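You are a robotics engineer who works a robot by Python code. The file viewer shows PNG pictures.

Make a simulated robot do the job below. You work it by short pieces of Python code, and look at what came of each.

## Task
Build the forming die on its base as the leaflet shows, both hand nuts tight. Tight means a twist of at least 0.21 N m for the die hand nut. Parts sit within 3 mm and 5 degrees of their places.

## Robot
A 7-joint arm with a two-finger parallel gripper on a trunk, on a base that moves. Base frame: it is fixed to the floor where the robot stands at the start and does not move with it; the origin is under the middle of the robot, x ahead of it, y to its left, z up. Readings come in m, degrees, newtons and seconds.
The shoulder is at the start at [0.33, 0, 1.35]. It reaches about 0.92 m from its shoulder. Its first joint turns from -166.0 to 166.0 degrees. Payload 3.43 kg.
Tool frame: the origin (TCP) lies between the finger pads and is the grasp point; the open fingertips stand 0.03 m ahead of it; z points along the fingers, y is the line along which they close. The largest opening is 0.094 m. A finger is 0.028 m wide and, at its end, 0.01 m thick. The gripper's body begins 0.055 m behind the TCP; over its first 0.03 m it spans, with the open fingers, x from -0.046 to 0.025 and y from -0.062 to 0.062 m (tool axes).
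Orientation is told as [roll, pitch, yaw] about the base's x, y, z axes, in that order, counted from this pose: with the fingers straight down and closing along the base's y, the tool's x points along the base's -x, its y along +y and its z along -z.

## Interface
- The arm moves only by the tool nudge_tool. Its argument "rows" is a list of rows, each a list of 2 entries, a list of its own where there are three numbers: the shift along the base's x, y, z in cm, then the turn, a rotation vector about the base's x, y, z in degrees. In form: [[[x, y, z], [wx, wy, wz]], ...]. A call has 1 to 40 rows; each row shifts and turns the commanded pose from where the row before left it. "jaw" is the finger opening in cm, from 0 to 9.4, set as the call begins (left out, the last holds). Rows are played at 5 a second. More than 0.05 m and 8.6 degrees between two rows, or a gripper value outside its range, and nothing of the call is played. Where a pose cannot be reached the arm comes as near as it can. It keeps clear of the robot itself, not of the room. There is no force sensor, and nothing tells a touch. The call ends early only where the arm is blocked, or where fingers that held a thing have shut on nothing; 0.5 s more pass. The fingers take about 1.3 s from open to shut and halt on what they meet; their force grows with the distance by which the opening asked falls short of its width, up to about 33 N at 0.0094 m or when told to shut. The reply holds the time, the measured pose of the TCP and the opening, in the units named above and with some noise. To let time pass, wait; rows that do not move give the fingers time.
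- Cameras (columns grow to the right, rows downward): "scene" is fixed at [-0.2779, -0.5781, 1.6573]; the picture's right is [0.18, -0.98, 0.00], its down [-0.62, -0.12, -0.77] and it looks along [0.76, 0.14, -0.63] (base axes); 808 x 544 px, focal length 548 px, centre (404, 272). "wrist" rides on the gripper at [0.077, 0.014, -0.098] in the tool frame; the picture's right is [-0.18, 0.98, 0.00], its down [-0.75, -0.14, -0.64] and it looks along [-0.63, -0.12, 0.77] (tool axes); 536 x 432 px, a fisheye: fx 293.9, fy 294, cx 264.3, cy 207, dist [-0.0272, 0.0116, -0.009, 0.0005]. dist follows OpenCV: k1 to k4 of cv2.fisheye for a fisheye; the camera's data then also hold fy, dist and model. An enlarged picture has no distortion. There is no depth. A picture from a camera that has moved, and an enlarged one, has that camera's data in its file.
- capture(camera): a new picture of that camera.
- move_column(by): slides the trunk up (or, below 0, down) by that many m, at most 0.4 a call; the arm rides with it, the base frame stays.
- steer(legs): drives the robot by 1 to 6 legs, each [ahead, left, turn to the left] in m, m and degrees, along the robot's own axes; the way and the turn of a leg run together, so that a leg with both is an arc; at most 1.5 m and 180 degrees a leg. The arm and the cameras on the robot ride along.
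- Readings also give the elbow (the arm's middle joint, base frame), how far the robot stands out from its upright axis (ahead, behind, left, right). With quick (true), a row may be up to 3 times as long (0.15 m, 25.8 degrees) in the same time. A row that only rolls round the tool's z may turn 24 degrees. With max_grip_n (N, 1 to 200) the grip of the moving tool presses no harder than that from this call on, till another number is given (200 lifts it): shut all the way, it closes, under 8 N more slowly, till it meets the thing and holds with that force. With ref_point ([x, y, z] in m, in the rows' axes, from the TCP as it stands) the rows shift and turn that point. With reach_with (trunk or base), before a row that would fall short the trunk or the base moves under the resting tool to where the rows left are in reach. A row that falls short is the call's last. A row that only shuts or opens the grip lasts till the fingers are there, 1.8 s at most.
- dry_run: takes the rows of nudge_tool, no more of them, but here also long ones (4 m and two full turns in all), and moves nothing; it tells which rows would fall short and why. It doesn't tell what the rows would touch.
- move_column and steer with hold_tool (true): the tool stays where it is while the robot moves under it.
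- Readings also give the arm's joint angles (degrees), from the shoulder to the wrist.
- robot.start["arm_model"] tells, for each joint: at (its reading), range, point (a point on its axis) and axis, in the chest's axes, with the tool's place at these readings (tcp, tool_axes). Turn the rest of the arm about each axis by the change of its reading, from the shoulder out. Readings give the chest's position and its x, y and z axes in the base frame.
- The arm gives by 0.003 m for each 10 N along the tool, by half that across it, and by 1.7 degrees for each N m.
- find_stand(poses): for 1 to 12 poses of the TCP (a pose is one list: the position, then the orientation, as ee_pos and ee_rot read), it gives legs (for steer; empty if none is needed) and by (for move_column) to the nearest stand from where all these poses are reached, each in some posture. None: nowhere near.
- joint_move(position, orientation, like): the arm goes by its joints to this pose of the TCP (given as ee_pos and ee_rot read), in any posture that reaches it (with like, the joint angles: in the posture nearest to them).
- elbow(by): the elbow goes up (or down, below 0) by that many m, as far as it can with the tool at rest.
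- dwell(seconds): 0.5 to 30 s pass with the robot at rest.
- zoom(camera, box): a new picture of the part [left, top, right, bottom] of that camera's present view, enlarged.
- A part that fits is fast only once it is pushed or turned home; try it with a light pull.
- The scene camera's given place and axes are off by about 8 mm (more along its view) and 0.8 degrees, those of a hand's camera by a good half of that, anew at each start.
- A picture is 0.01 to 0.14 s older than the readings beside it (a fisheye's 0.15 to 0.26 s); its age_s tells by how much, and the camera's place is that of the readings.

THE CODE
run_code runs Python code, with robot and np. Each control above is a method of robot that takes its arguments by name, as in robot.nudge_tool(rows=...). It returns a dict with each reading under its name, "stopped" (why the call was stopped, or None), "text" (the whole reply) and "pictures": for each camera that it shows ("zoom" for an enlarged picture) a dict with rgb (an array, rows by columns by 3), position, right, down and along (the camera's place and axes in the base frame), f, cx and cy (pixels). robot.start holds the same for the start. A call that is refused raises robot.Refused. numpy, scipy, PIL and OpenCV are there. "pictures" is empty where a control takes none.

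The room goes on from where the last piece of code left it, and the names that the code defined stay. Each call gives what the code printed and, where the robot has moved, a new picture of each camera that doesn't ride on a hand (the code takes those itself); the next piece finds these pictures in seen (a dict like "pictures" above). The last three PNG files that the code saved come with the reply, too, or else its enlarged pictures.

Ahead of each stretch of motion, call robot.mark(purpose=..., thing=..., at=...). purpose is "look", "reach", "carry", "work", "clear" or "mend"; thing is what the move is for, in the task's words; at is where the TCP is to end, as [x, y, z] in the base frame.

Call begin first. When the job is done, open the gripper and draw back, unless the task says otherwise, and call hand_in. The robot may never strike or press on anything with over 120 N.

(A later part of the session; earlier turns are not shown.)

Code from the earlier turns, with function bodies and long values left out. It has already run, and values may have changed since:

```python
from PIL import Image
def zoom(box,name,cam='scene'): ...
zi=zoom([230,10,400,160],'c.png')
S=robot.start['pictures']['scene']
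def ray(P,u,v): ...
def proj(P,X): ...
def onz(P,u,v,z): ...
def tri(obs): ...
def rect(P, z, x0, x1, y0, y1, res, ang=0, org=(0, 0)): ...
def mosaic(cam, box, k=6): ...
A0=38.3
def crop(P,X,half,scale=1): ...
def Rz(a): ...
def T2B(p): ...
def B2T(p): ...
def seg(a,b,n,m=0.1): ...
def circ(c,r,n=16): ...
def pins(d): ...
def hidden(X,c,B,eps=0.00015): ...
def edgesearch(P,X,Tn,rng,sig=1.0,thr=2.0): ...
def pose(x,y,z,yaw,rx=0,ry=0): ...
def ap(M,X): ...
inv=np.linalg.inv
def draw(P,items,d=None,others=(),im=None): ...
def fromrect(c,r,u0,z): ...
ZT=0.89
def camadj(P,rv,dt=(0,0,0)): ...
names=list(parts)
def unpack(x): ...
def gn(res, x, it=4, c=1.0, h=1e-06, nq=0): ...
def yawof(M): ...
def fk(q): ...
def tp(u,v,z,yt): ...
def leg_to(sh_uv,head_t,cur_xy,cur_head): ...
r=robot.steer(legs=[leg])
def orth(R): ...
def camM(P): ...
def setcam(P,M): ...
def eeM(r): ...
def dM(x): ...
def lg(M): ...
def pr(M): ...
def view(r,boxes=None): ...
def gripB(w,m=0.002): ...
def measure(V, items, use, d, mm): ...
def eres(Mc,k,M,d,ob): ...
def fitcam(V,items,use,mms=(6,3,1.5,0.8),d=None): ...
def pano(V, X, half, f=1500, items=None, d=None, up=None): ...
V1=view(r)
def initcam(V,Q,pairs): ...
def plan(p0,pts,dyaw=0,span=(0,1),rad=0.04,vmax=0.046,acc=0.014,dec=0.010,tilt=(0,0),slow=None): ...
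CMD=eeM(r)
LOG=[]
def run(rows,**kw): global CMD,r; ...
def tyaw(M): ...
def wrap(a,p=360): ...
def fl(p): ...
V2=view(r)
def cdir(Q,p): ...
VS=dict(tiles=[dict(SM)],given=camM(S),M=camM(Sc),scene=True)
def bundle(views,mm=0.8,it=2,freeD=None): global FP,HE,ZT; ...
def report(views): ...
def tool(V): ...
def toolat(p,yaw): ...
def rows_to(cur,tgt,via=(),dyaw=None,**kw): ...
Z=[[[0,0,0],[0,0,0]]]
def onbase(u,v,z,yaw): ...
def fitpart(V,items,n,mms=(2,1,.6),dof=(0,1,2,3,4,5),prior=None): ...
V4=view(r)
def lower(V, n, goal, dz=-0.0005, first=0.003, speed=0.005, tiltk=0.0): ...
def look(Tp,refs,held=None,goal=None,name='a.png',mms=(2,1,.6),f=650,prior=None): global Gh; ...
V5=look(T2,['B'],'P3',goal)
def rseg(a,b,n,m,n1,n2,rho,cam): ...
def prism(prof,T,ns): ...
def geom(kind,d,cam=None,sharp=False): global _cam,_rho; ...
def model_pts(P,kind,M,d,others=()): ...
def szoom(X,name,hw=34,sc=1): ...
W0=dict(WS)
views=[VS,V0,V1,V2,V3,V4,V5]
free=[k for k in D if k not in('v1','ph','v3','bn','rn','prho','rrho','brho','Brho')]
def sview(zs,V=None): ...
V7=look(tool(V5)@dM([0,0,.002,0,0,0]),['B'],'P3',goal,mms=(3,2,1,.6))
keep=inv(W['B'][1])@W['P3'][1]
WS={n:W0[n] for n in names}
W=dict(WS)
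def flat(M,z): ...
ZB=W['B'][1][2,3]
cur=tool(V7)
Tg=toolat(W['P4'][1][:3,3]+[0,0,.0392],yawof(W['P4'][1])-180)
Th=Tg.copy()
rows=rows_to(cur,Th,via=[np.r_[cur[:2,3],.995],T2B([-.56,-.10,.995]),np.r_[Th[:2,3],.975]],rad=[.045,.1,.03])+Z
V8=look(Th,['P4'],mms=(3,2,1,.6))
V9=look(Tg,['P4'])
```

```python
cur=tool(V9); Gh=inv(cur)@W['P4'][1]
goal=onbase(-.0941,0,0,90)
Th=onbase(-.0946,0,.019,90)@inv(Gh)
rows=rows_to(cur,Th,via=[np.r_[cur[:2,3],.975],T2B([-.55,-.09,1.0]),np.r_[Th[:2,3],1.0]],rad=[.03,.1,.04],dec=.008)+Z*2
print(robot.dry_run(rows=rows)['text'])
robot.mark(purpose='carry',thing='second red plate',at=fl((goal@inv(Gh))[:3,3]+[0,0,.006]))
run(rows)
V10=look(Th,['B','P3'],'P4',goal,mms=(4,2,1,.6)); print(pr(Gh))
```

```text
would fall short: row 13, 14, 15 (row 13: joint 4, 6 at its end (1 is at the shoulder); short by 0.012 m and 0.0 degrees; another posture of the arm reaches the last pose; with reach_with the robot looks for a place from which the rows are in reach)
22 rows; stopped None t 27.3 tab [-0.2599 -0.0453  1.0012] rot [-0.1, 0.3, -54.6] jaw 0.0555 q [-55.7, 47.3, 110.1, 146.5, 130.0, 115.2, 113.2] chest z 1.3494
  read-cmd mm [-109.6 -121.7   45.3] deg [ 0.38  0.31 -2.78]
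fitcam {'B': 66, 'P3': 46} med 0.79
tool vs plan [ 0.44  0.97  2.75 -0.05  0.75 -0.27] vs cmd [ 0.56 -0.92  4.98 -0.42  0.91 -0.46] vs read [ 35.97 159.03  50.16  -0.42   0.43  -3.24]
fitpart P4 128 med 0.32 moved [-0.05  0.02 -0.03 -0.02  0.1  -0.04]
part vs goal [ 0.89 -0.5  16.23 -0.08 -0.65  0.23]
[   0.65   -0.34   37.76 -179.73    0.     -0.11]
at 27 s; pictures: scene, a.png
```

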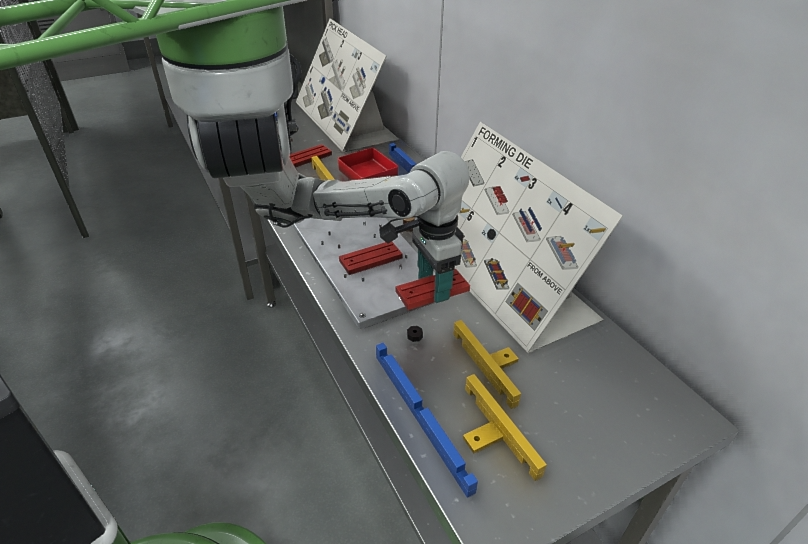

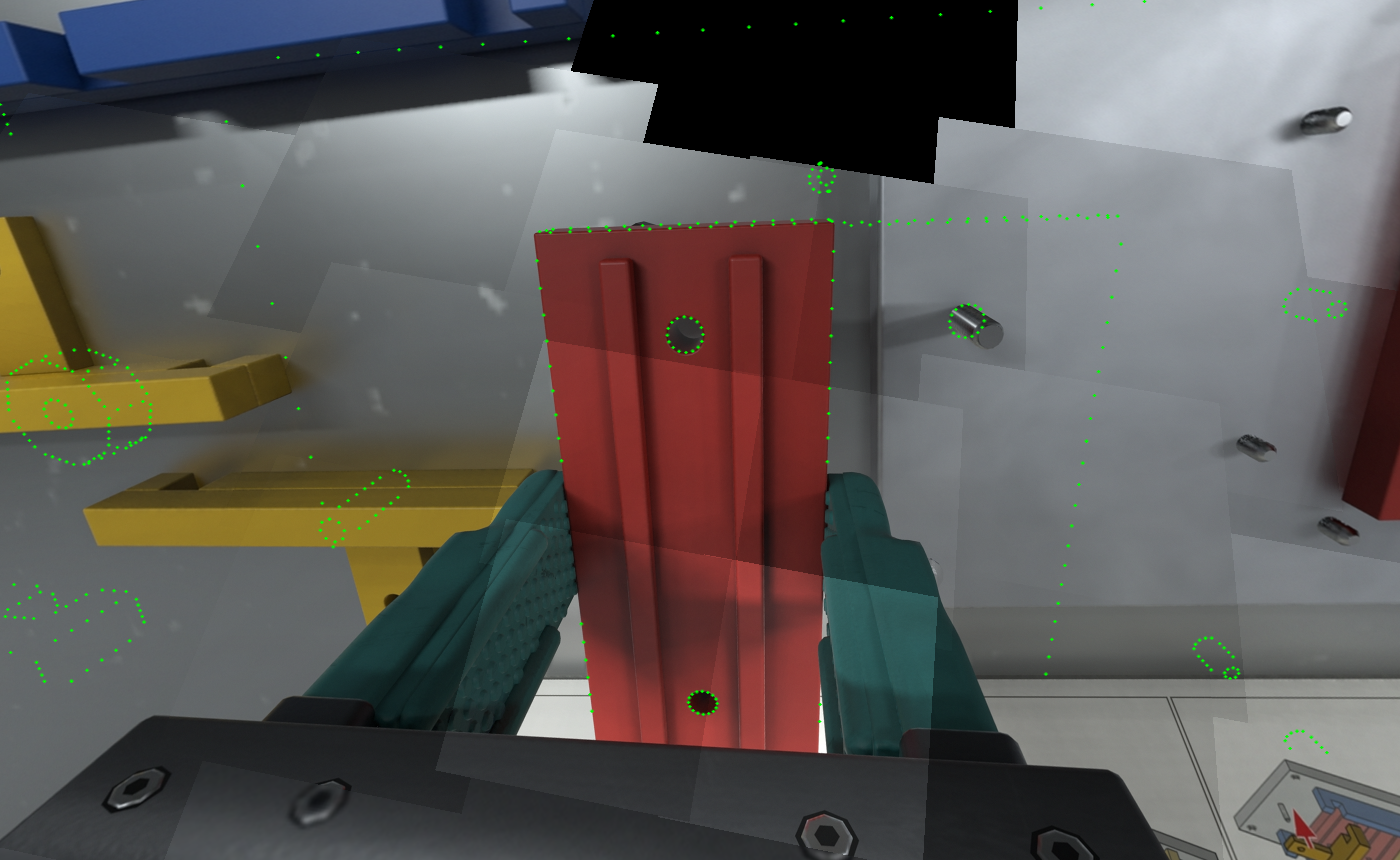

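```python
print(r['text']); print('elbow',B2T(r['elbow']))
c=LOG[-2][0][:3,3]+np.cumsum([np.array(a[0])/100 for a in rows],0); print(B2T(c[10:15]))
for l in LOG: print(B2T(l[1]['ee_pos']),B2T(l[1]['elbow']),l[1]['joint angles'])
for j4 in(135,140,147):
    q=np.array(r['joint angles']); q[3]=j4; print(j4,np.linalg.norm(fk(q)[1][5]))
cur=eeM(r)
for via in([np.r_[Th[:2,3],.995]],[T2B([-.18,-.05,.995]),np.r_[Th[:2,3],.98]]):
    rr=rows_to(cur,Th,via=via,rad=.04,dec=.008); print(robot.dry_run(rows=rr+[[[0,0,-1.3],[0,0,0]]])['text'])
```

```text
t: 27.3
ee_pos: [0.4978, -0.5036, 1.0012]
ee_rot: [-0.1, 0.3, -54.6]
grip_width: 0.0555
joint angles: [-55.7, 47.3, 110.1, 146.5, 130.0, 115.2, 113.2]
elbow: [0.5819, -0.1938, 1.0876]
out of reach, approached as far as the arm can: row 14 (row 14: joint 4, 6 at its end (1 is at the shoulder); short by 0.045 m and 1.0 degrees)
joints allow a turn about the tool's z of: [60.0, -280.0]
trunk travel left (down, up): [-0.545, 0.065]
robot x, y, heading: [0.0463, -0.0928, -32.0]
stands out: [0.653, 0.45, 0.346, 0.345]
chest position: [0.3236, -0.2674, 1.3494]
chest axes: [[0.8483, -0.5295, -0.0002], [0.5295, 0.8483, 0.0], [0.0002, -0.0001, 1.0]]
elbow [-0.0019  0.1457  1.0876]
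[[-0.3493 -0.0581  1.0022]
 [-0.3042 -0.0508  1.0022]
 [-0.2591 -0.0436  1.0022]
 [-0.214  -0.0363  1.0022]
 [-0.1706 -0.0293  1.0022]]
[-0.5746 -0.1144  0.9736] [-0.2326 -0.0972  1.2129] [10.6, 69.6, 101.9, 110.3, 113.1, 86.4, 75.4]
[-0.5744 -0.1185  0.9102] [-0.2391 -0.0862  1.1875] [11.8, 65.8, 107.1, 103.2, 117.9, 80.5, 78.5]
[-0.5724 -0.1197  0.9103] [-0.2374 -0.0866  1.1875] [11.7, 65.8, 107.2, 103.3, 117.9, 80.3, 78.7]
[-0.0438 -0.0161  0.9449] [0.1107 0.2714 1.26  ] [-78.4, 79.3, 125.9, 135.6, 124.5, 74.5, 134.2]
[-0.0418 -0.0164  0.9307] [0.1073 0.2682 1.2539] [-78.1, 78.2, 127.3, 133.4, 125.5, 73.2, 135.0]
[-0.0415 -0.0165  0.9307] [0.1073 0.2682 1.2539] [-78.1, 78.2, 127.3, 133.4, 125.5, 73.1, 135.1]
[-0.6169 -0.2707  0.9377] [-0.3365 -0.0835  1.2076] [27.8, 68.1, 90.3, 64.1, 109.8, 80.4, 119.3]
[-0.6154 -0.2745  0.9153] [-0.344  -0.0805  1.2042] [28.9, 66.8, 91.1, 60.7, 110.1, 78.0, 121.0]
[-0.615  -0.2742  0.9149] [-0.3439 -0.0803  1.2011] [29.1, 66.8, 91.1, 60.3, 110.0, 77.9, 121.4]
[-0.2599 -0.0453  1.0012] [-0.0019  0.1457  1.0876] [-55.7, 47.3, 110.1, 146.5, 130.0, 115.2, 113.2]
135 0.3892022533442903
140 0.3629790945358095
147 0.3252149072256514
would fall short: row 2 (row 2: joint 4, 6 at its end (1 is at the shoulder); short by 0.01 m and 0.0 degrees; another posture of the arm reaches the last pose; with reach_with the robot looks for a place from which the rows are in reach)
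every row is in reach
at 27 s; pictures: scene
```

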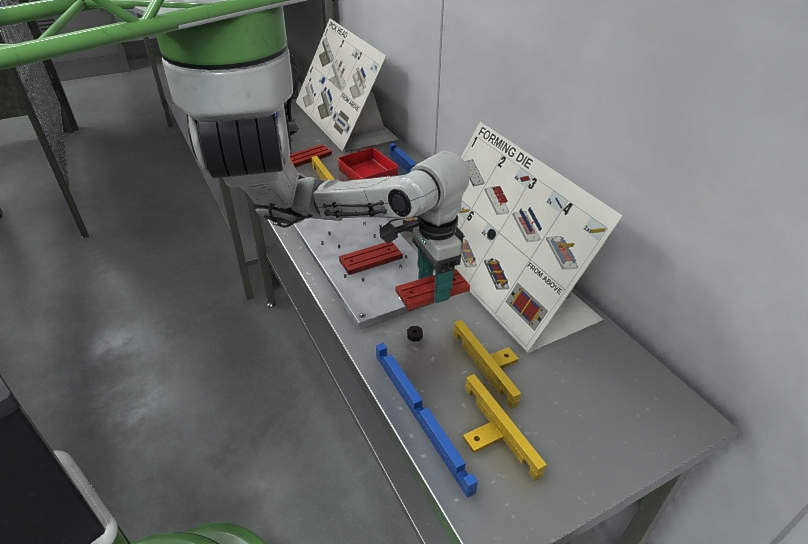

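```python
run0=run
def run(rows,**kw):
    if np.abs(np.array(rows)).sum()>0:
        t=robot.dry_run(rows=rows)['text']; assert t.startswith('every row'),t
    r=run0(rows,**kw)
    assert 'out of reach' not in r['text'] and not r['stopped'], r['text']
    print('  elbow',B2T(r['elbow']))
    return r
CMD=eeM(r); cur=eeM(r)
Th=onbase(-.0946,0,.023,90)@inv(Gh)
rows=rows_to(cur,Th,via=[T2B([-.18,-.055,.99]),np.r_[Th[:2,3],.98]],rad=.04,dec=.008)+Z*2
run(rows)
V10=look(eeM(r),['B','P3'],'P4',goal,mms=(3,2,1,.6)); print(pr(Gh))
```

```text
11 rows; stopped None t 29.6 tab [-0.0992 -0.0161  0.9554] rot [0.2, -0.1, -52.0] jaw 0.0555 q [-79.8, 66.6, 122.1, 141.1, 129.2, 90.2, 131.9] chest z 1.3492
  read-cmd mm [-0.1  1.8 -2.3] deg [-0.19 -0.05 -0.41]
  elbow [0.0826 0.2693 1.1843]
fitcam {'B': 361, 'P3': 119} med 0.29
tool vs plan [-1.4  -0.35 -0.14  0.08 -0.1  -0.11] vs cmd [ 0.12  0.7   2.19  0.16 -0.28  0.3 ] vs read [-1.4  -0.35 -0.14  0.08 -0.1  -0.11]
fitpart P4 128 med 0.41 moved [-0.   -0.01  0.01  0.08 -0.01 -0.  ]
part vs goal [-0.05 -0.12 20.82  0.24  0.26 -0.3 ]
[   0.65   -0.33   37.75 -179.65   -0.     -0.09]
at 30 s; pictures: scene, a.png
```

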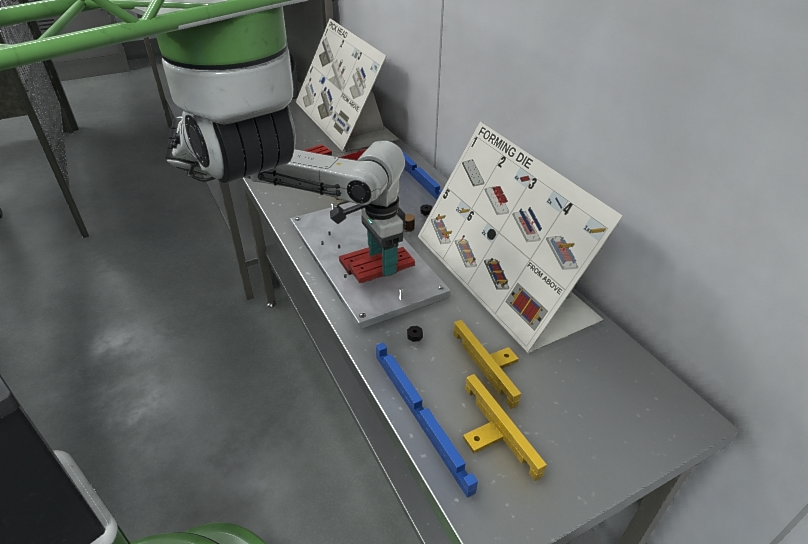

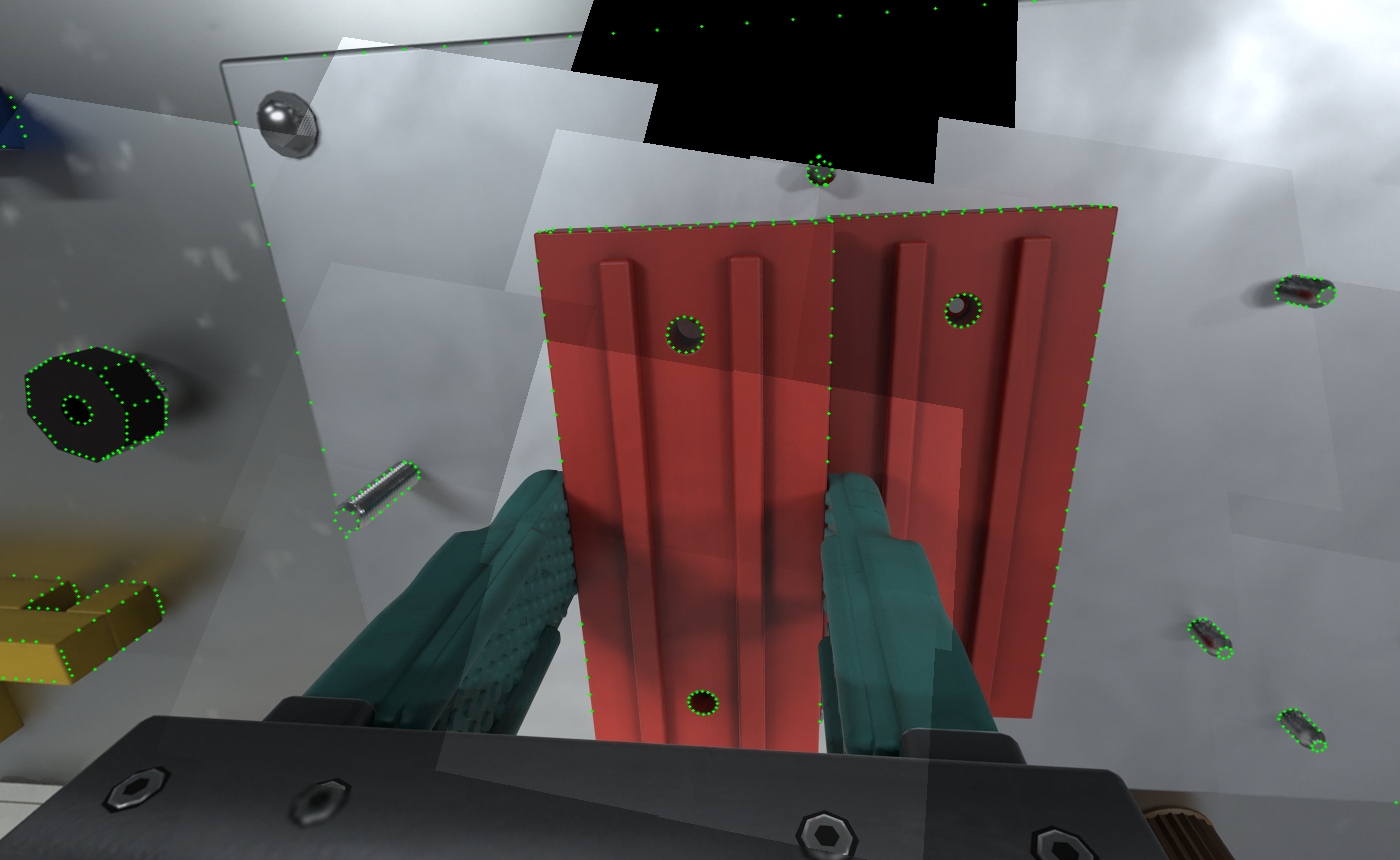

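```python
rows,T2=lower(V10,'P4',goal@dM([0,.0002,0,0,0,0]),dz=.0062,tiltk=.6)
run(rows+Z)
V11=look(T2,['B','P3'],'P4',goal); print(pr(Gh))
```

```text
6 rows; stopped None t 31.0 tab [-0.0997 -0.0159  0.9444] rot [0.6, 0.0, -51.4] jaw 0.0555 q [-79.6, 66.0, 124.0, 139.7, 131.2, 89.3, 131.5] chest z 1.3494
  read-cmd mm [-0.3  1.9  1.3] deg [-0.07 -0.29 -0.11]
  elbow [0.0808 0.2719 1.179 ]
fitcam {'B': 299, 'P3': 134} med 0.33
tool vs plan [ 0.32 -0.04 -2.3  -0.   -0.16 -0.2 ] vs cmd [ 0.44  0.66 -0.11  0.15 -0.43  0.1 ] vs read [-1.27 -0.32  1.17  0.34 -0.2  -0.01]
fitpart P4 128 med 0.44 moved [-0.    0.02 -0.02  0.11  0.03  0.  ]
part vs goal [0.22 0.27 8.48 0.2  0.29 0.2 ]
[   0.64   -0.35   37.77 -179.54    0.     -0.14]
at 31 s; pictures: scene, a.png
```

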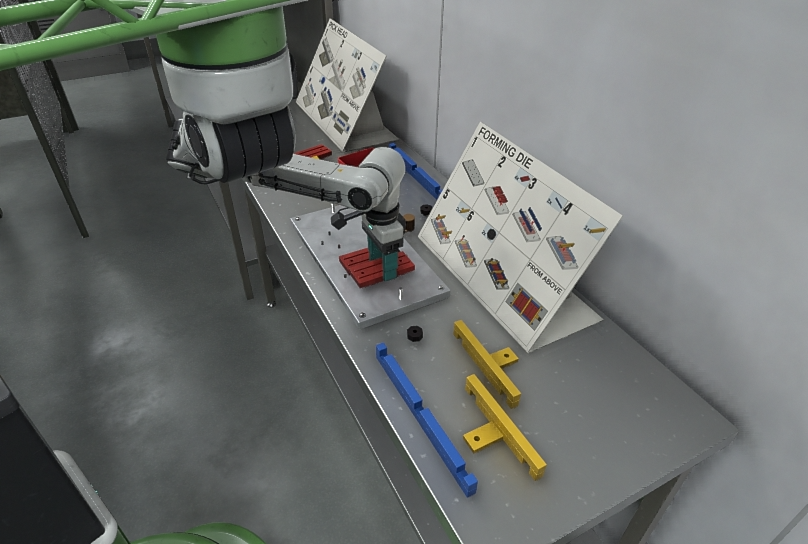

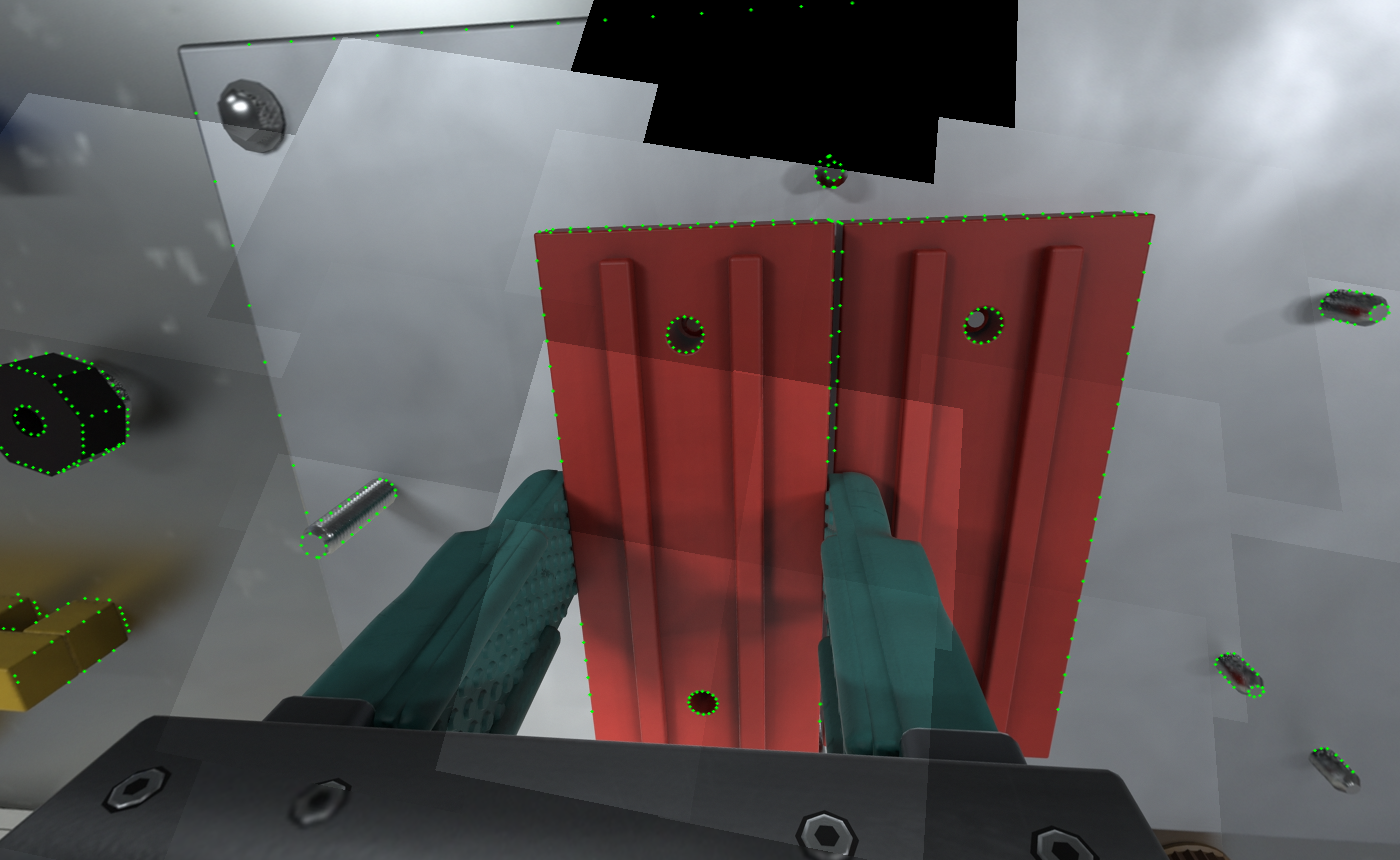

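```python
TIP=.0326
robot.mark(purpose='clear',thing='second red plate',at=fl(tool(V11)[:3,3]))
run([[[0,0,.2],[0,0,0]]]+Z*3,jaw=6.0)
Gh=inv(tool(V11))@goal
V12=look(tool(V11),['B','P3'],'P4',goal)
z_=szoom(goal[:3,3]+[0,0,.01],'b.png',45)
```

```text
4 rows; stopped None t 32.4 tab [-0.1001 -0.0177  0.9431] rot [0.8, 0.0, -51.4] jaw 0.0592 q [-79.4, 66.0, 124.0, 139.7, 131.3, 89.4, 131.3] chest z 1.3493
  read-cmd mm [ 0.5  0.3 -2. ] deg [ 0.06 -0.45 -0.11]
  elbow [0.0809 0.2701 1.1789]
fitcam {'B': 297, 'P3': 147} med 0.35
tool vs plan [-1.11 -0.77  0.11 -0.44  0.13 -0.07] vs cmd [-0.67 -0.13  1.99 -0.28 -0.31  0.03] vs read [-0.62 -0.71 -0.03  0.1  -0.07 -0.08]
fitpart P4 133 med 0.29 moved [ 0.64 -0.55  0.22  0.49  0.18  0.14]
part vs goal [-0.36 -0.13  0.12  0.06  0.05  0.21]
at 32 s; pictures: scene, a.png, b.png
```

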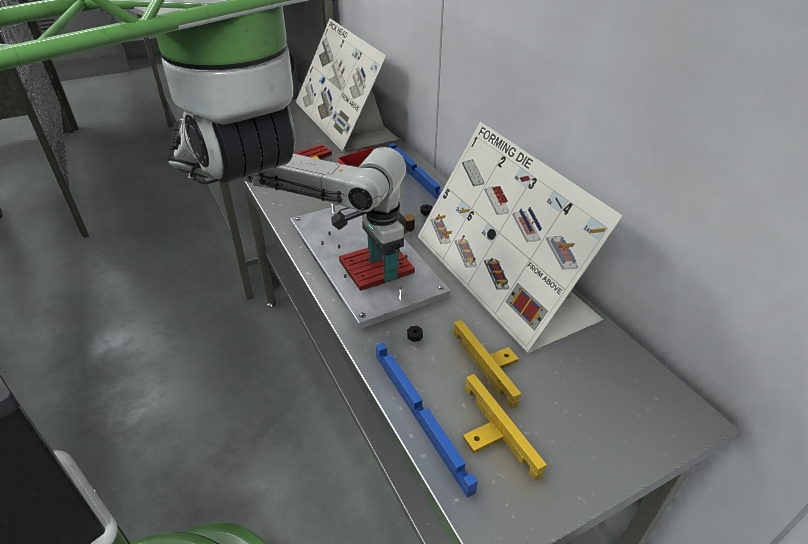

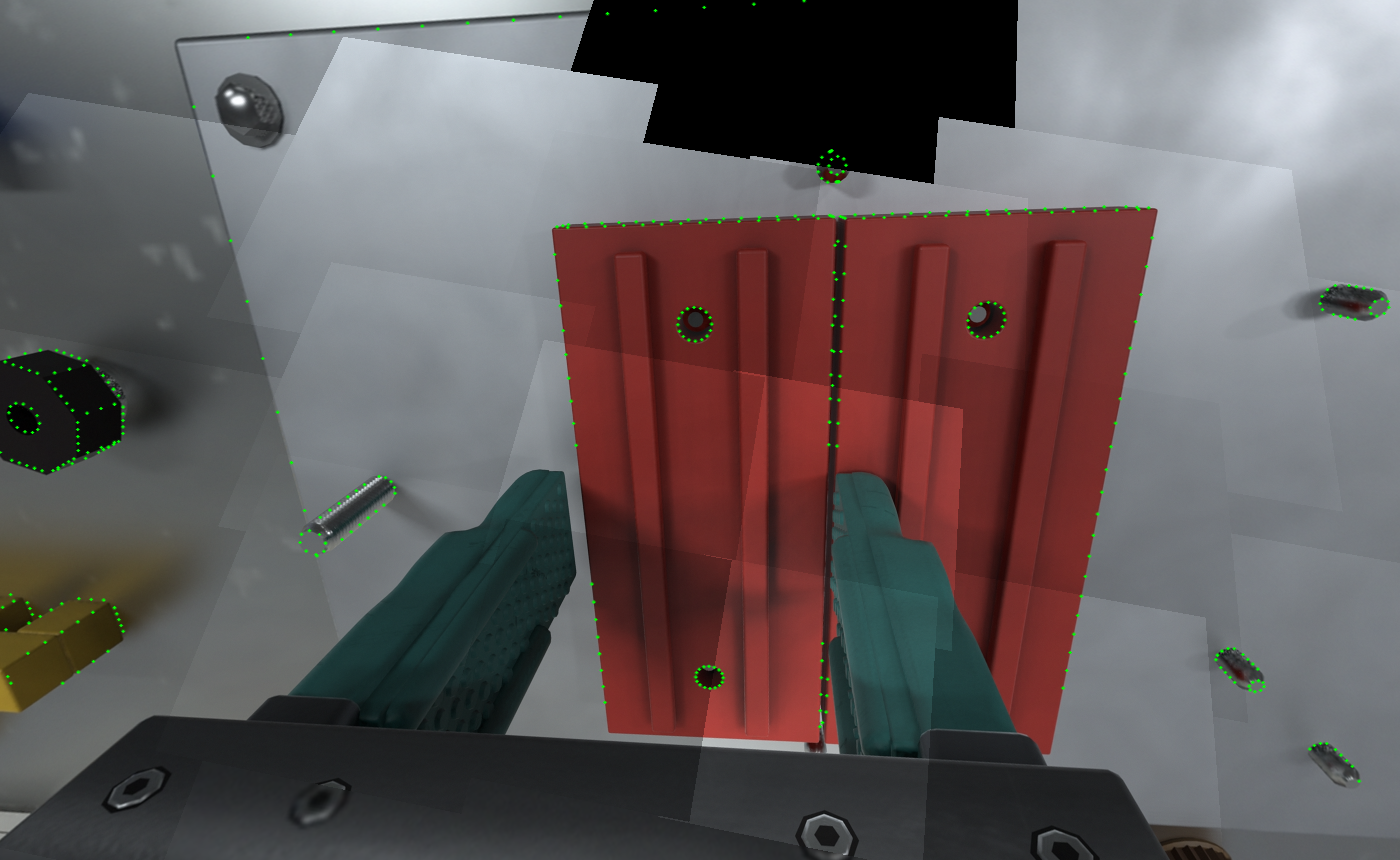

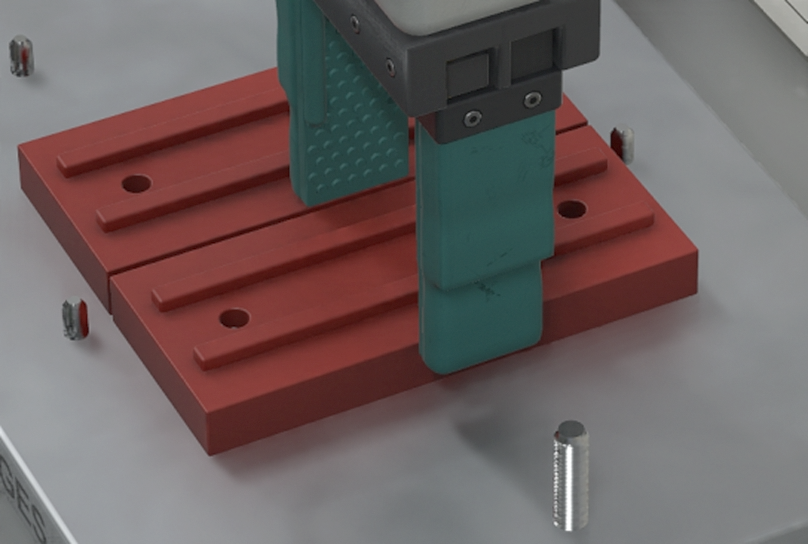

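```python
W['P4']=('plate',flat(W['P4'][1],ZB))
zi_=setcam(dict(zi),VS['M'])
cs=[B2T(onz(zi_,*p,ZT+.008)) for p in((142,432),(187,494),(323,465))]; print(np.array(cs))
vc=(cs[1][1]+cs[2][1])/2
def onv(P,p,v):
    o,dv=ray(P,*p); o=B2T(o); dv=dv@Rz(A0); return o+dv*(v-o[1])/dv[1]
for n,p in(('end bottom',(268,453)),('end top',(267,425)),('nut top',(252,381)),('cup',(225,322)),('far nut',(172,288))): print(n,onv(zi_,p,vc))
ze_=onv(zi_,(267,425),vc)[2]; print(B2T(onz(zi_,233,431,ze_)),B2T(onz(zi_,300,419,ze_)))
for j4 in(20,40,60): q=np.array(r['joint angles']); q[3]=j4; print(j4,np.linalg.norm(fk(q)[1][5]))
Sc=setcam(dict(S),VS['M']); print('rear',B2T(onz(Sc,738,430,ZT)))
o1,d1=ray(Sc,438,100); o2,d2=ray(setcam(dict(V1['full']),V1['M']),325,228)
t=np.linalg.solve(np.array([d1[:2],-d2[:2]]).T,(o2-o1)[:2]); print('seam',B2T(o1+d1*t[0]))
Q=pano(V1,T2B([.56,-.02,.92]),(400,400),1100,up=Rz(A0)[:,0]); Image.fromarray(Q['rgb']).save('a.png')
```

```text
[[ 0.7743  0.0532  0.8847]
 [ 0.6391  0.0515  0.8847]
 [ 0.6398 -0.0676  0.8847]]
end bottom [ 0.5852 -0.0081  0.9315]
end top [ 0.5751 -0.0081  0.9599]
nut top [ 0.6022 -0.0081  0.9864]
cup [ 0.6616 -0.0081  1.0138]
far nut [ 0.8374 -0.0081  0.9817]
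[0.5766 0.0195 0.9599] [ 0.574  -0.0352  0.9599]
20 0.7140022260684982
40 0.7036342327699697
60 0.6720155945680806
rear [-0.7087 -0.3729  0.8767]
seam [ 0.3098 -0.3884  1.068 ]
at 32 s; pictures: a.png
```

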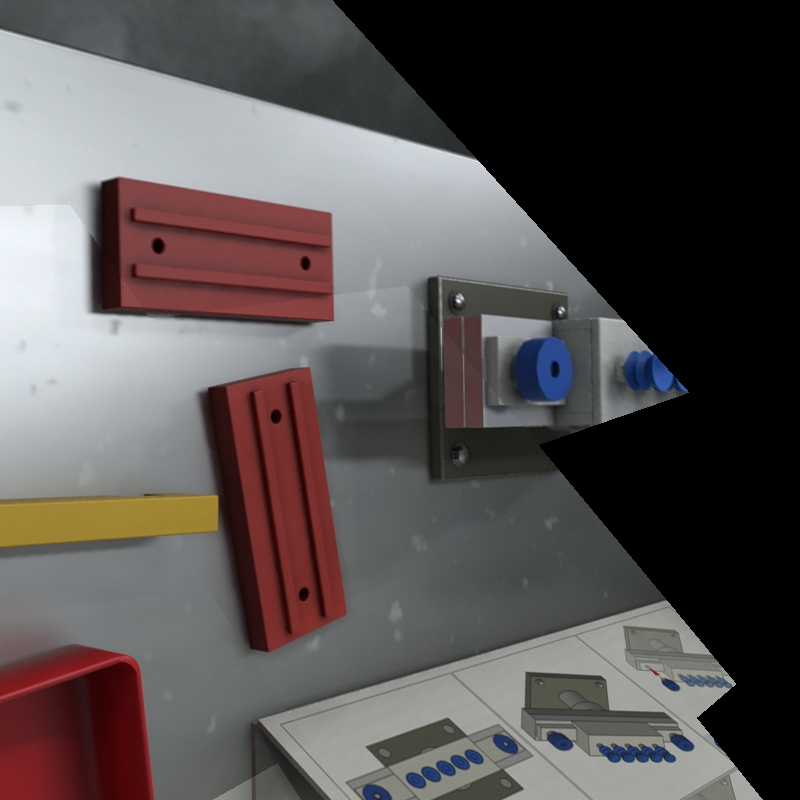

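```python
for a,b in(((481,316),(233,431)),((483,427),(300,419)),((555,369),(252,381))): X,e=tri([(Q,*a),(zi_,*b)]); print(B2T(X),np.round(e,4))
cur=tool(V12)
T1=toolat(T2B([-.045,-.03,1.005]),-55+A0)
robot.mark(purpose='clear',thing='second red plate',at=fl(T1[:3,3]))
rows=rows_to(cur,T1,via=[np.r_[cur[:2,3],.995]],rad=.035,span=(.2,1))
run(rows,jaw=6.0)
def chest(r): return B2T(r['chest position'])
def drive(sh,head_t=None):
    global r,CMD
    ca=np.array(r['chest axes']); h=np.degrees(np.arctan2(ca[0,1],ca[0,0])); o=np.array(r['chest position'][:2])-.33*ca[0,:2]
    leg=leg_to(sh,h-A0 if head_t is None else head_t,o,h); print('leg',np.round(leg,3))
    r=robot.steer(legs=[leg]); CMD=eeM(r); print(r['stopped'],r['t'],'tcp',B2T(r['ee_pos']),r['ee_rot'],'chest',chest(r),r['robot x, y, heading'],r['stands out'])
Tg=toolat(W['P1'][1][:3,3]+[0,0,.0365],yawof(W['P1'][1]))
robot.mark(purpose='reach',thing='third red plate',at=fl(Tg[:3,3]))
drive((.2,.335))
```

```text
[0.574  0.0203 0.9614] [0.0004 0.0004]
[ 0.5753 -0.0349  0.96  ] [0.0008 0.0008]
[ 0.5972 -0.0066  0.989 ] [0.0004 0.0004]
9 rows; stopped None t 34.7 tab [-0.0432 -0.0291  1.0048] rot [0.4, 0.0, -16.9] jaw 0.0595 q [-83.4, 64.8, 107.8, 139.3, 119.6, 98.6, 107.3] chest z 1.3495
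  read-cmd mm [ 1.1  1.2 -2.2] deg [-0.08 -0.22 -0.23]
  elbow [0.0769 0.2894 1.1821]
leg [0.07  0.452 0.   ]
stopped in leg 1: the robot was blocked (the scanner: something stands in the base's way); the commanded pose is now the measured one 41.3 tcp [0.2225 0.0212 1.0048] [0.4, -0.1, -17.2] chest [0.0182 0.3004 1.3503] [0.2212, 0.114, -32.2] [0.71, 0.45, 0.404, 0.339]
at 41 s; pictures: scene
```

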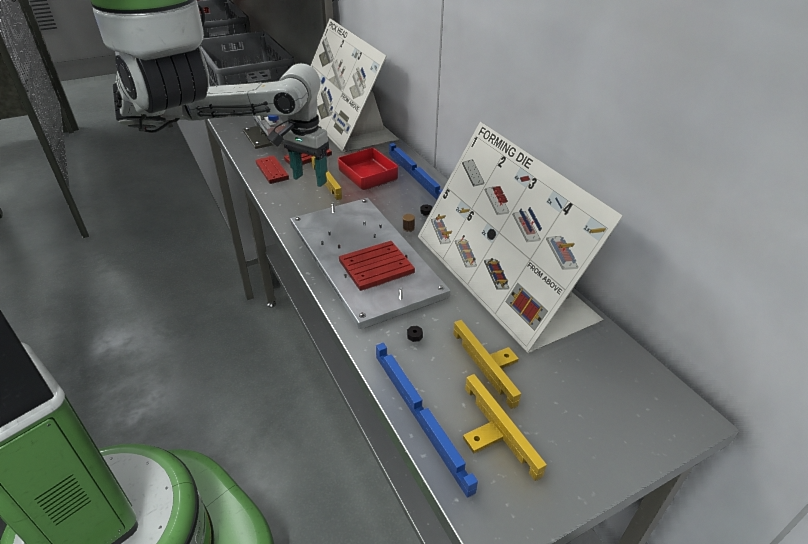

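```python
print(r['text'])
Th=Tg.copy(); Th[2,3]+=.028
rows=plan(CMD[:3,3],[np.r_[Th[:2,3],.99],Th[:3,3]],wrap(tyaw(Th)-tyaw(CMD)),span=(0,.85),rad=.05,tilt=(-.3,0))+Z*2
run(rows,jaw=7.2)
V13=look(eeM(r),['P1','P2','M'],mms=(4,2,1,.6))
```

```text
t: 41.3
ee_pos: [0.8352, -0.1525, 1.0048]
ee_rot: [0.4, -0.1, -17.2]
grip_width: 0.0595
joint angles: [-83.4, 64.8, 107.8, 139.2, 119.7, 98.6, 107.3]
elbow: [0.7371, 0.177, 1.1843]
trunk travel left (down, up): [-0.545, 0.065]
robot x, y, heading: [0.2212, 0.114, -32.2]
stands out: [0.71, 0.45, 0.404, 0.339]
chest position: [0.5018, -0.06, 1.3503]
chest axes: [[0.8458, -0.5335, -0.0001], [0.5335, 0.8458, -0.0001], [0.0002, 0.0, 1.0]]
stopped in leg 1: the robot was blocked (the scanner: something stands in the base's way); the commanded pose is now the measured one
14 rows; stopped None t 44.2 tab [0.4774 0.0495 0.9404] rot [-0.1, -0.1, 38.8] jaw 0.0715 q [-88.1, 61.5, 95.8, 98.3, 119.1, 88.9, 97.0] chest z 1.3496
  read-cmd mm [-0.6 -0.2 -0.8] deg [-0.14 -0.18 -0.07]
  elbow [0.3341 0.3646 1.1717]
fitcam {'P1': 159, 'P2': 122, 'M': 149} med 0.58
tool vs plan [ 0.91 -1.73  0.07 -0.04  0.13  0.09] vs cmd [ 1.5  -1.5   0.81  0.18  0.07  0.17] vs read [ 0.91 -1.73  0.07 -0.04  0.13  0.09]
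at 44 s; pictures: scene, a.png
```

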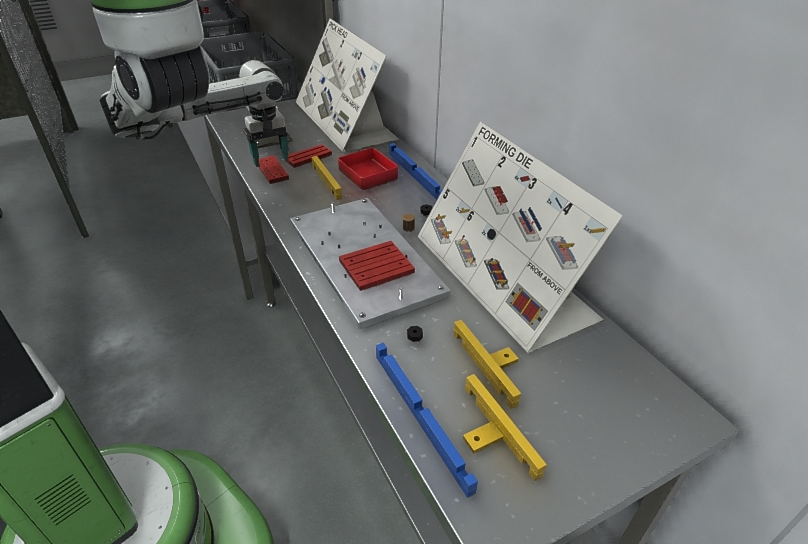

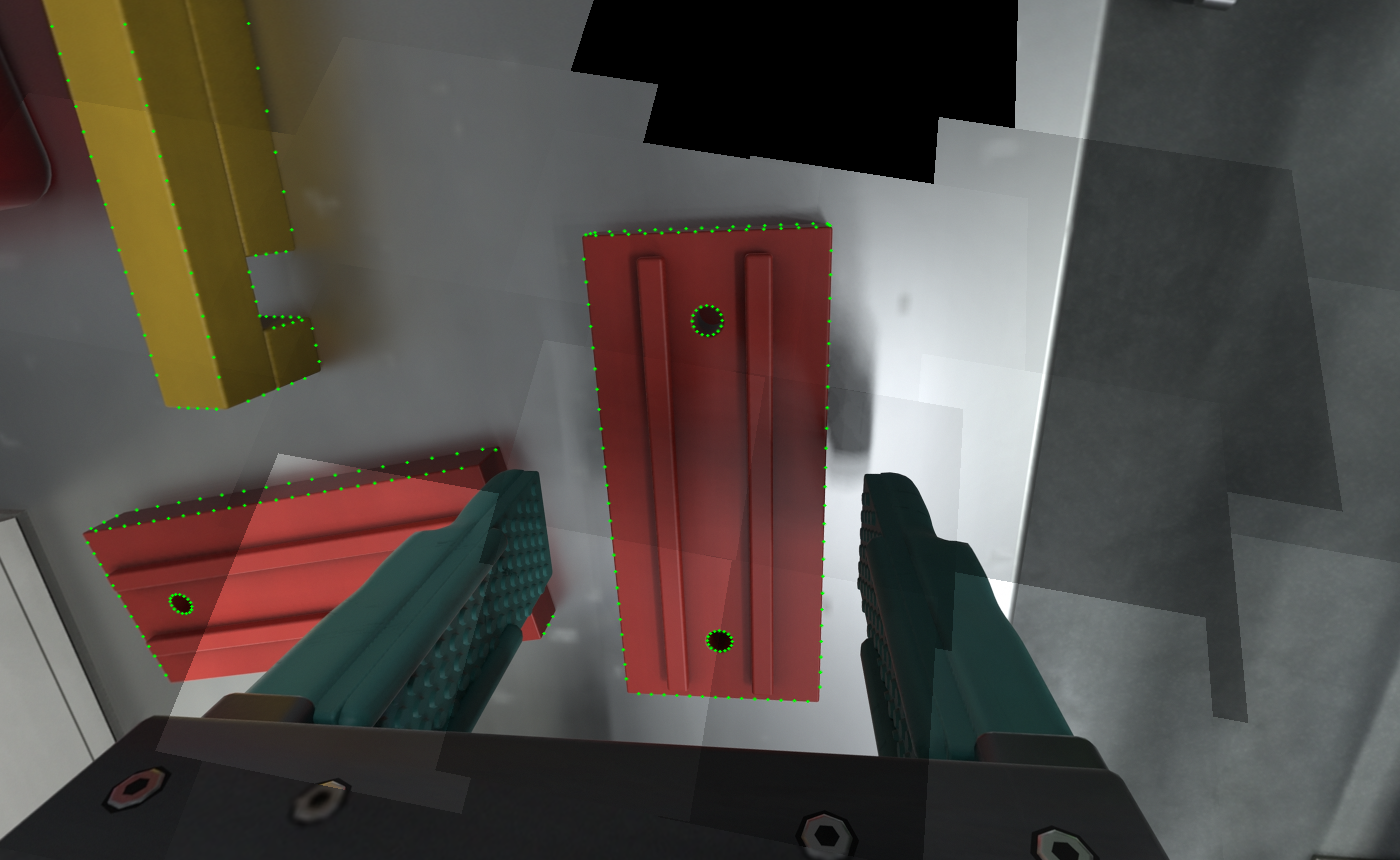

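```python
def down(V,Tg): return rows_to(tool(V),Tg,via=[Tg[:3,3]+[0,0,.012]],rad=.008,dec=.006,acc=.008)
run(down(V13,Tg)); run(Z,jaw=0)
assert .054<r['grip_width']<.057
V14=look(Tg,['P1','P2','M'],name='b.png'); cur=tool(V14); Gh=inv(cur)@W['P1'][1]; print(pr(Gh))
goal=onbase(.0368,0,0,90); Th=onbase(.0368,0,.019,90)@inv(Gh)
rows=rows_to(cur,Th,via=[np.r_[cur[:2,3],.988],np.r_[Th[:2,3],.988]],rad=.04,dec=.008,span=(.12,.85))+Z*2
robot.mark(purpose='carry',thing='third red plate',at=fl((goal@inv(Gh))[:3,3]))
run(rows)
V15=look(eeM(r),['B','P3','P4'],'P1',goal,mms=(4,2,1,.6)); print(pr(Gh))
```

```text
4 rows; stopped None t 45.3 tab [0.4784 0.0516 0.9126] rot [-0.2, 0.0, 38.8] jaw 0.0715 q [-87.8, 60.0, 97.8, 95.3, 120.7, 85.9, 98.3] chest z 1.3496
  read-cmd mm [-1.4  0.  -1.4] deg [-0.34 -0.18 -0.24]
  elbow [0.3317 0.3604 1.1601]
1 rows; stopped None t 46.8 tab [0.4778 0.0518 0.913 ] rot [-0.1, 0.0, 38.8] jaw 0.0555 q [-87.9, 60.1, 97.8, 95.4, 120.7, 85.9, 98.2] chest z 1.3496
  read-cmd mm [-1.9 -0.2 -1. ] deg [-0.26 -0.12 -0.24]
  elbow [0.3331 0.3618 1.1626]
fitcam {'P1': 120, 'P2': 112, 'M': 105} med 0.53
tool vs plan [0.44 0.25 0.61 0.09 0.01 0.16] vs cmd [ 1.94 -1.25  1.42  0.27  0.09  0.33] vs read [ 0.31 -2.31  0.46 -0.01  0.01  0.09]
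[ -0.44  -0.19  35.89   0.25 179.99  -0.14]
21 rows; stopped None t 51.1 tab [ 0.0337 -0.0151  0.9518] rot [0.3, 0.2, 128.4] jaw 0.0555 q [-56.0, 59.3, 118.8, 138.8, 130.8, 96.0, -69.1] chest z 1.3498
  read-cmd mm [ 0.4  1.2 -1.5] deg [-0.29 -0.07 -0.18]
  elbow [0.3097 0.1919 1.1448]
fitcam {'B': 250, 'P3': 170, 'P4': 227} med 0.41
tool vs plan [ 3.04  1.12 -0.07  0.12 -0.23 -0.14] vs cmd [ 2.37  0.08  1.4  -0.01  0.05  0.04] vs read [ 3.04  1.12 -0.07  0.12 -0.23 -0.14]
fitpart P1 122 med 0.4 moved [-0.03 -0.22 -0.23 -0.66 -0.07 -0.12]
part vs goal [-1.1  -1.89 18.79 -0.39 -0.11  0.17]
[ -0.41  -0.41  36.12   0.07 179.91   0.9 ]
at 51 s; pictures: scene, b.png, a.png
```

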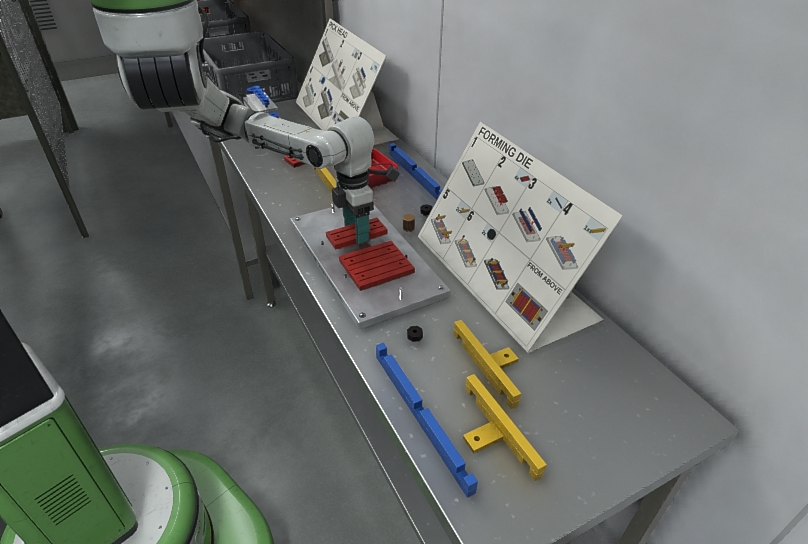

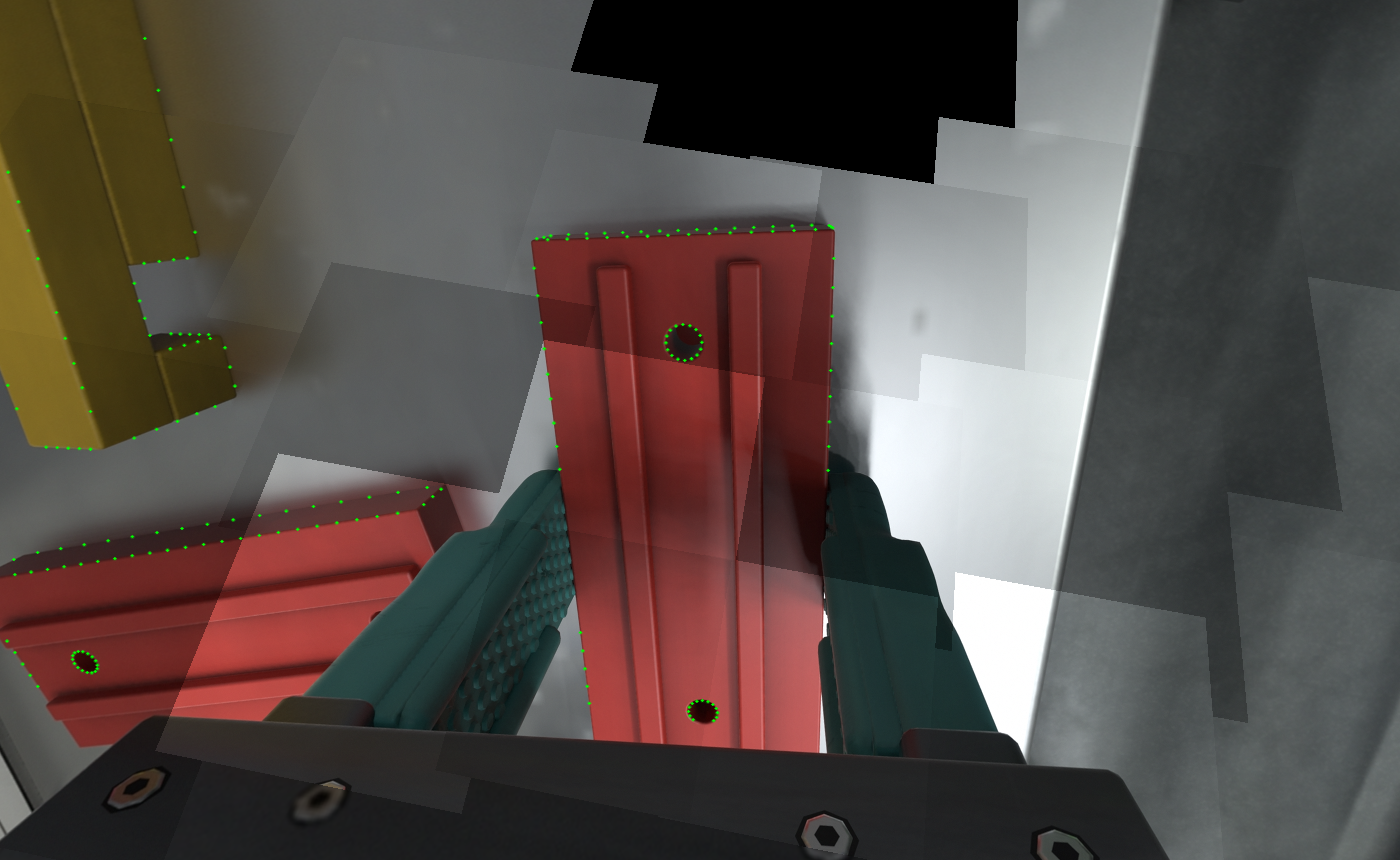

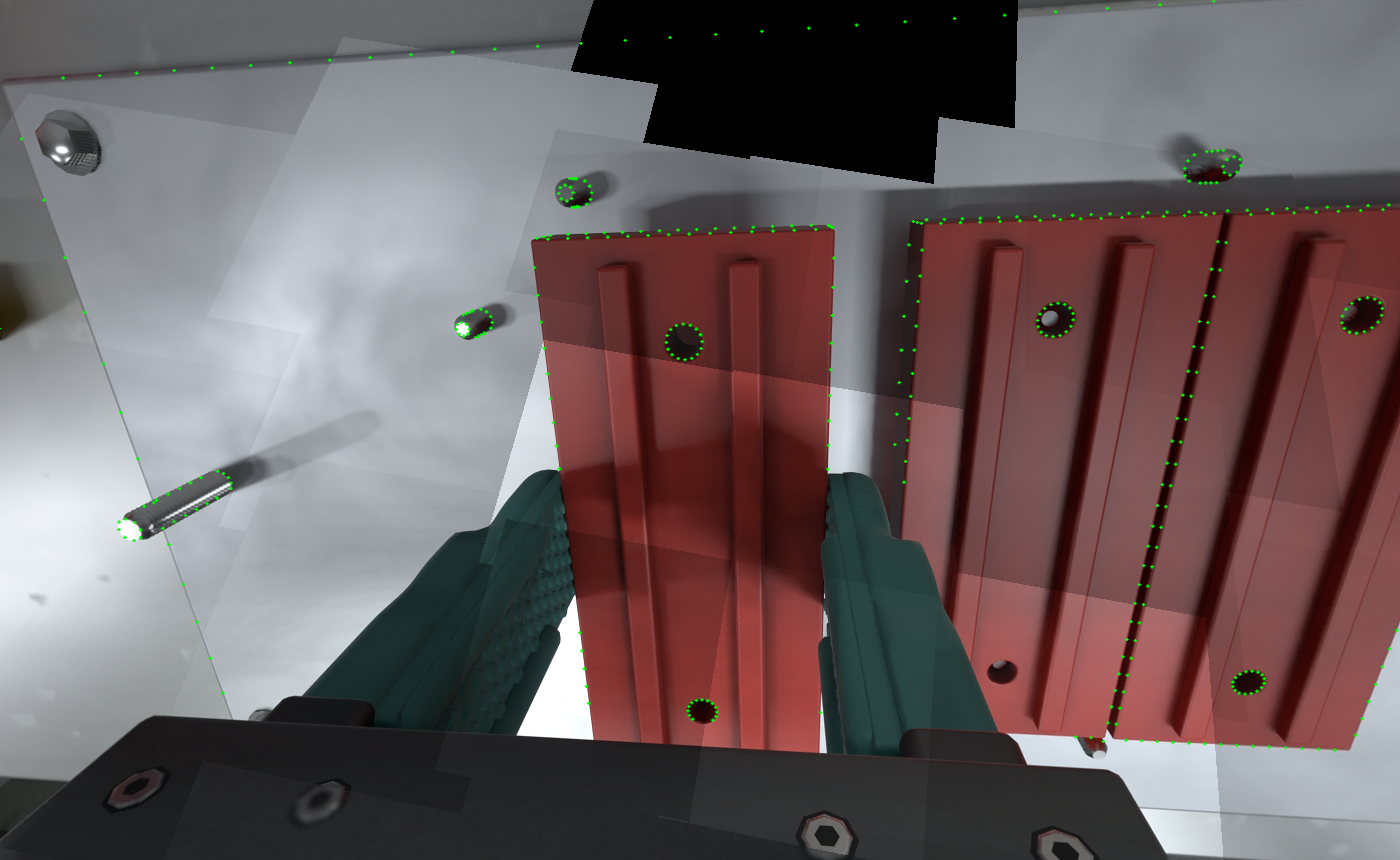

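```python
rows,T2=lower(V15,'P1',goal,dz=-.0007,speed=.006)
run(rows+Z)
V16=look(T2,['B','P3','P4'],'P1',goal)
```

```text
6 rows; stopped None t 52.4 tab [ 0.0314 -0.0137  0.9333] rot [0.2, 0.1, 128.3] jaw 0.0555 q [-56.0, 58.4, 121.5, 136.8, 133.3, 94.2, -68.7] chest z 1.3499
  read-cmd mm [-0.1  1.2 -0.5] deg [-0.15 -0.09 -0.11]
  elbow [0.3046 0.1916 1.1392]
fitcam {'B': 176, 'P3': 172, 'P4': 186} med 0.44
tool vs plan [-0.46  0.48 -2.01  0.09  0.06 -0.12] vs cmd [ 1.9   0.55 -0.61  0.08  0.11 -0.08] vs read [ 2.92  1.18 -1.09  0.1  -0.06 -0.19]
fitpart P1 121 med 0.33 moved [-0.05  0.08  0.09  0.45  0.13  0.  ]
part vs goal [ 0.37  0.5   1.39 -0.03  0.08  0.13]
at 52 s; pictures: scene, a.png
```

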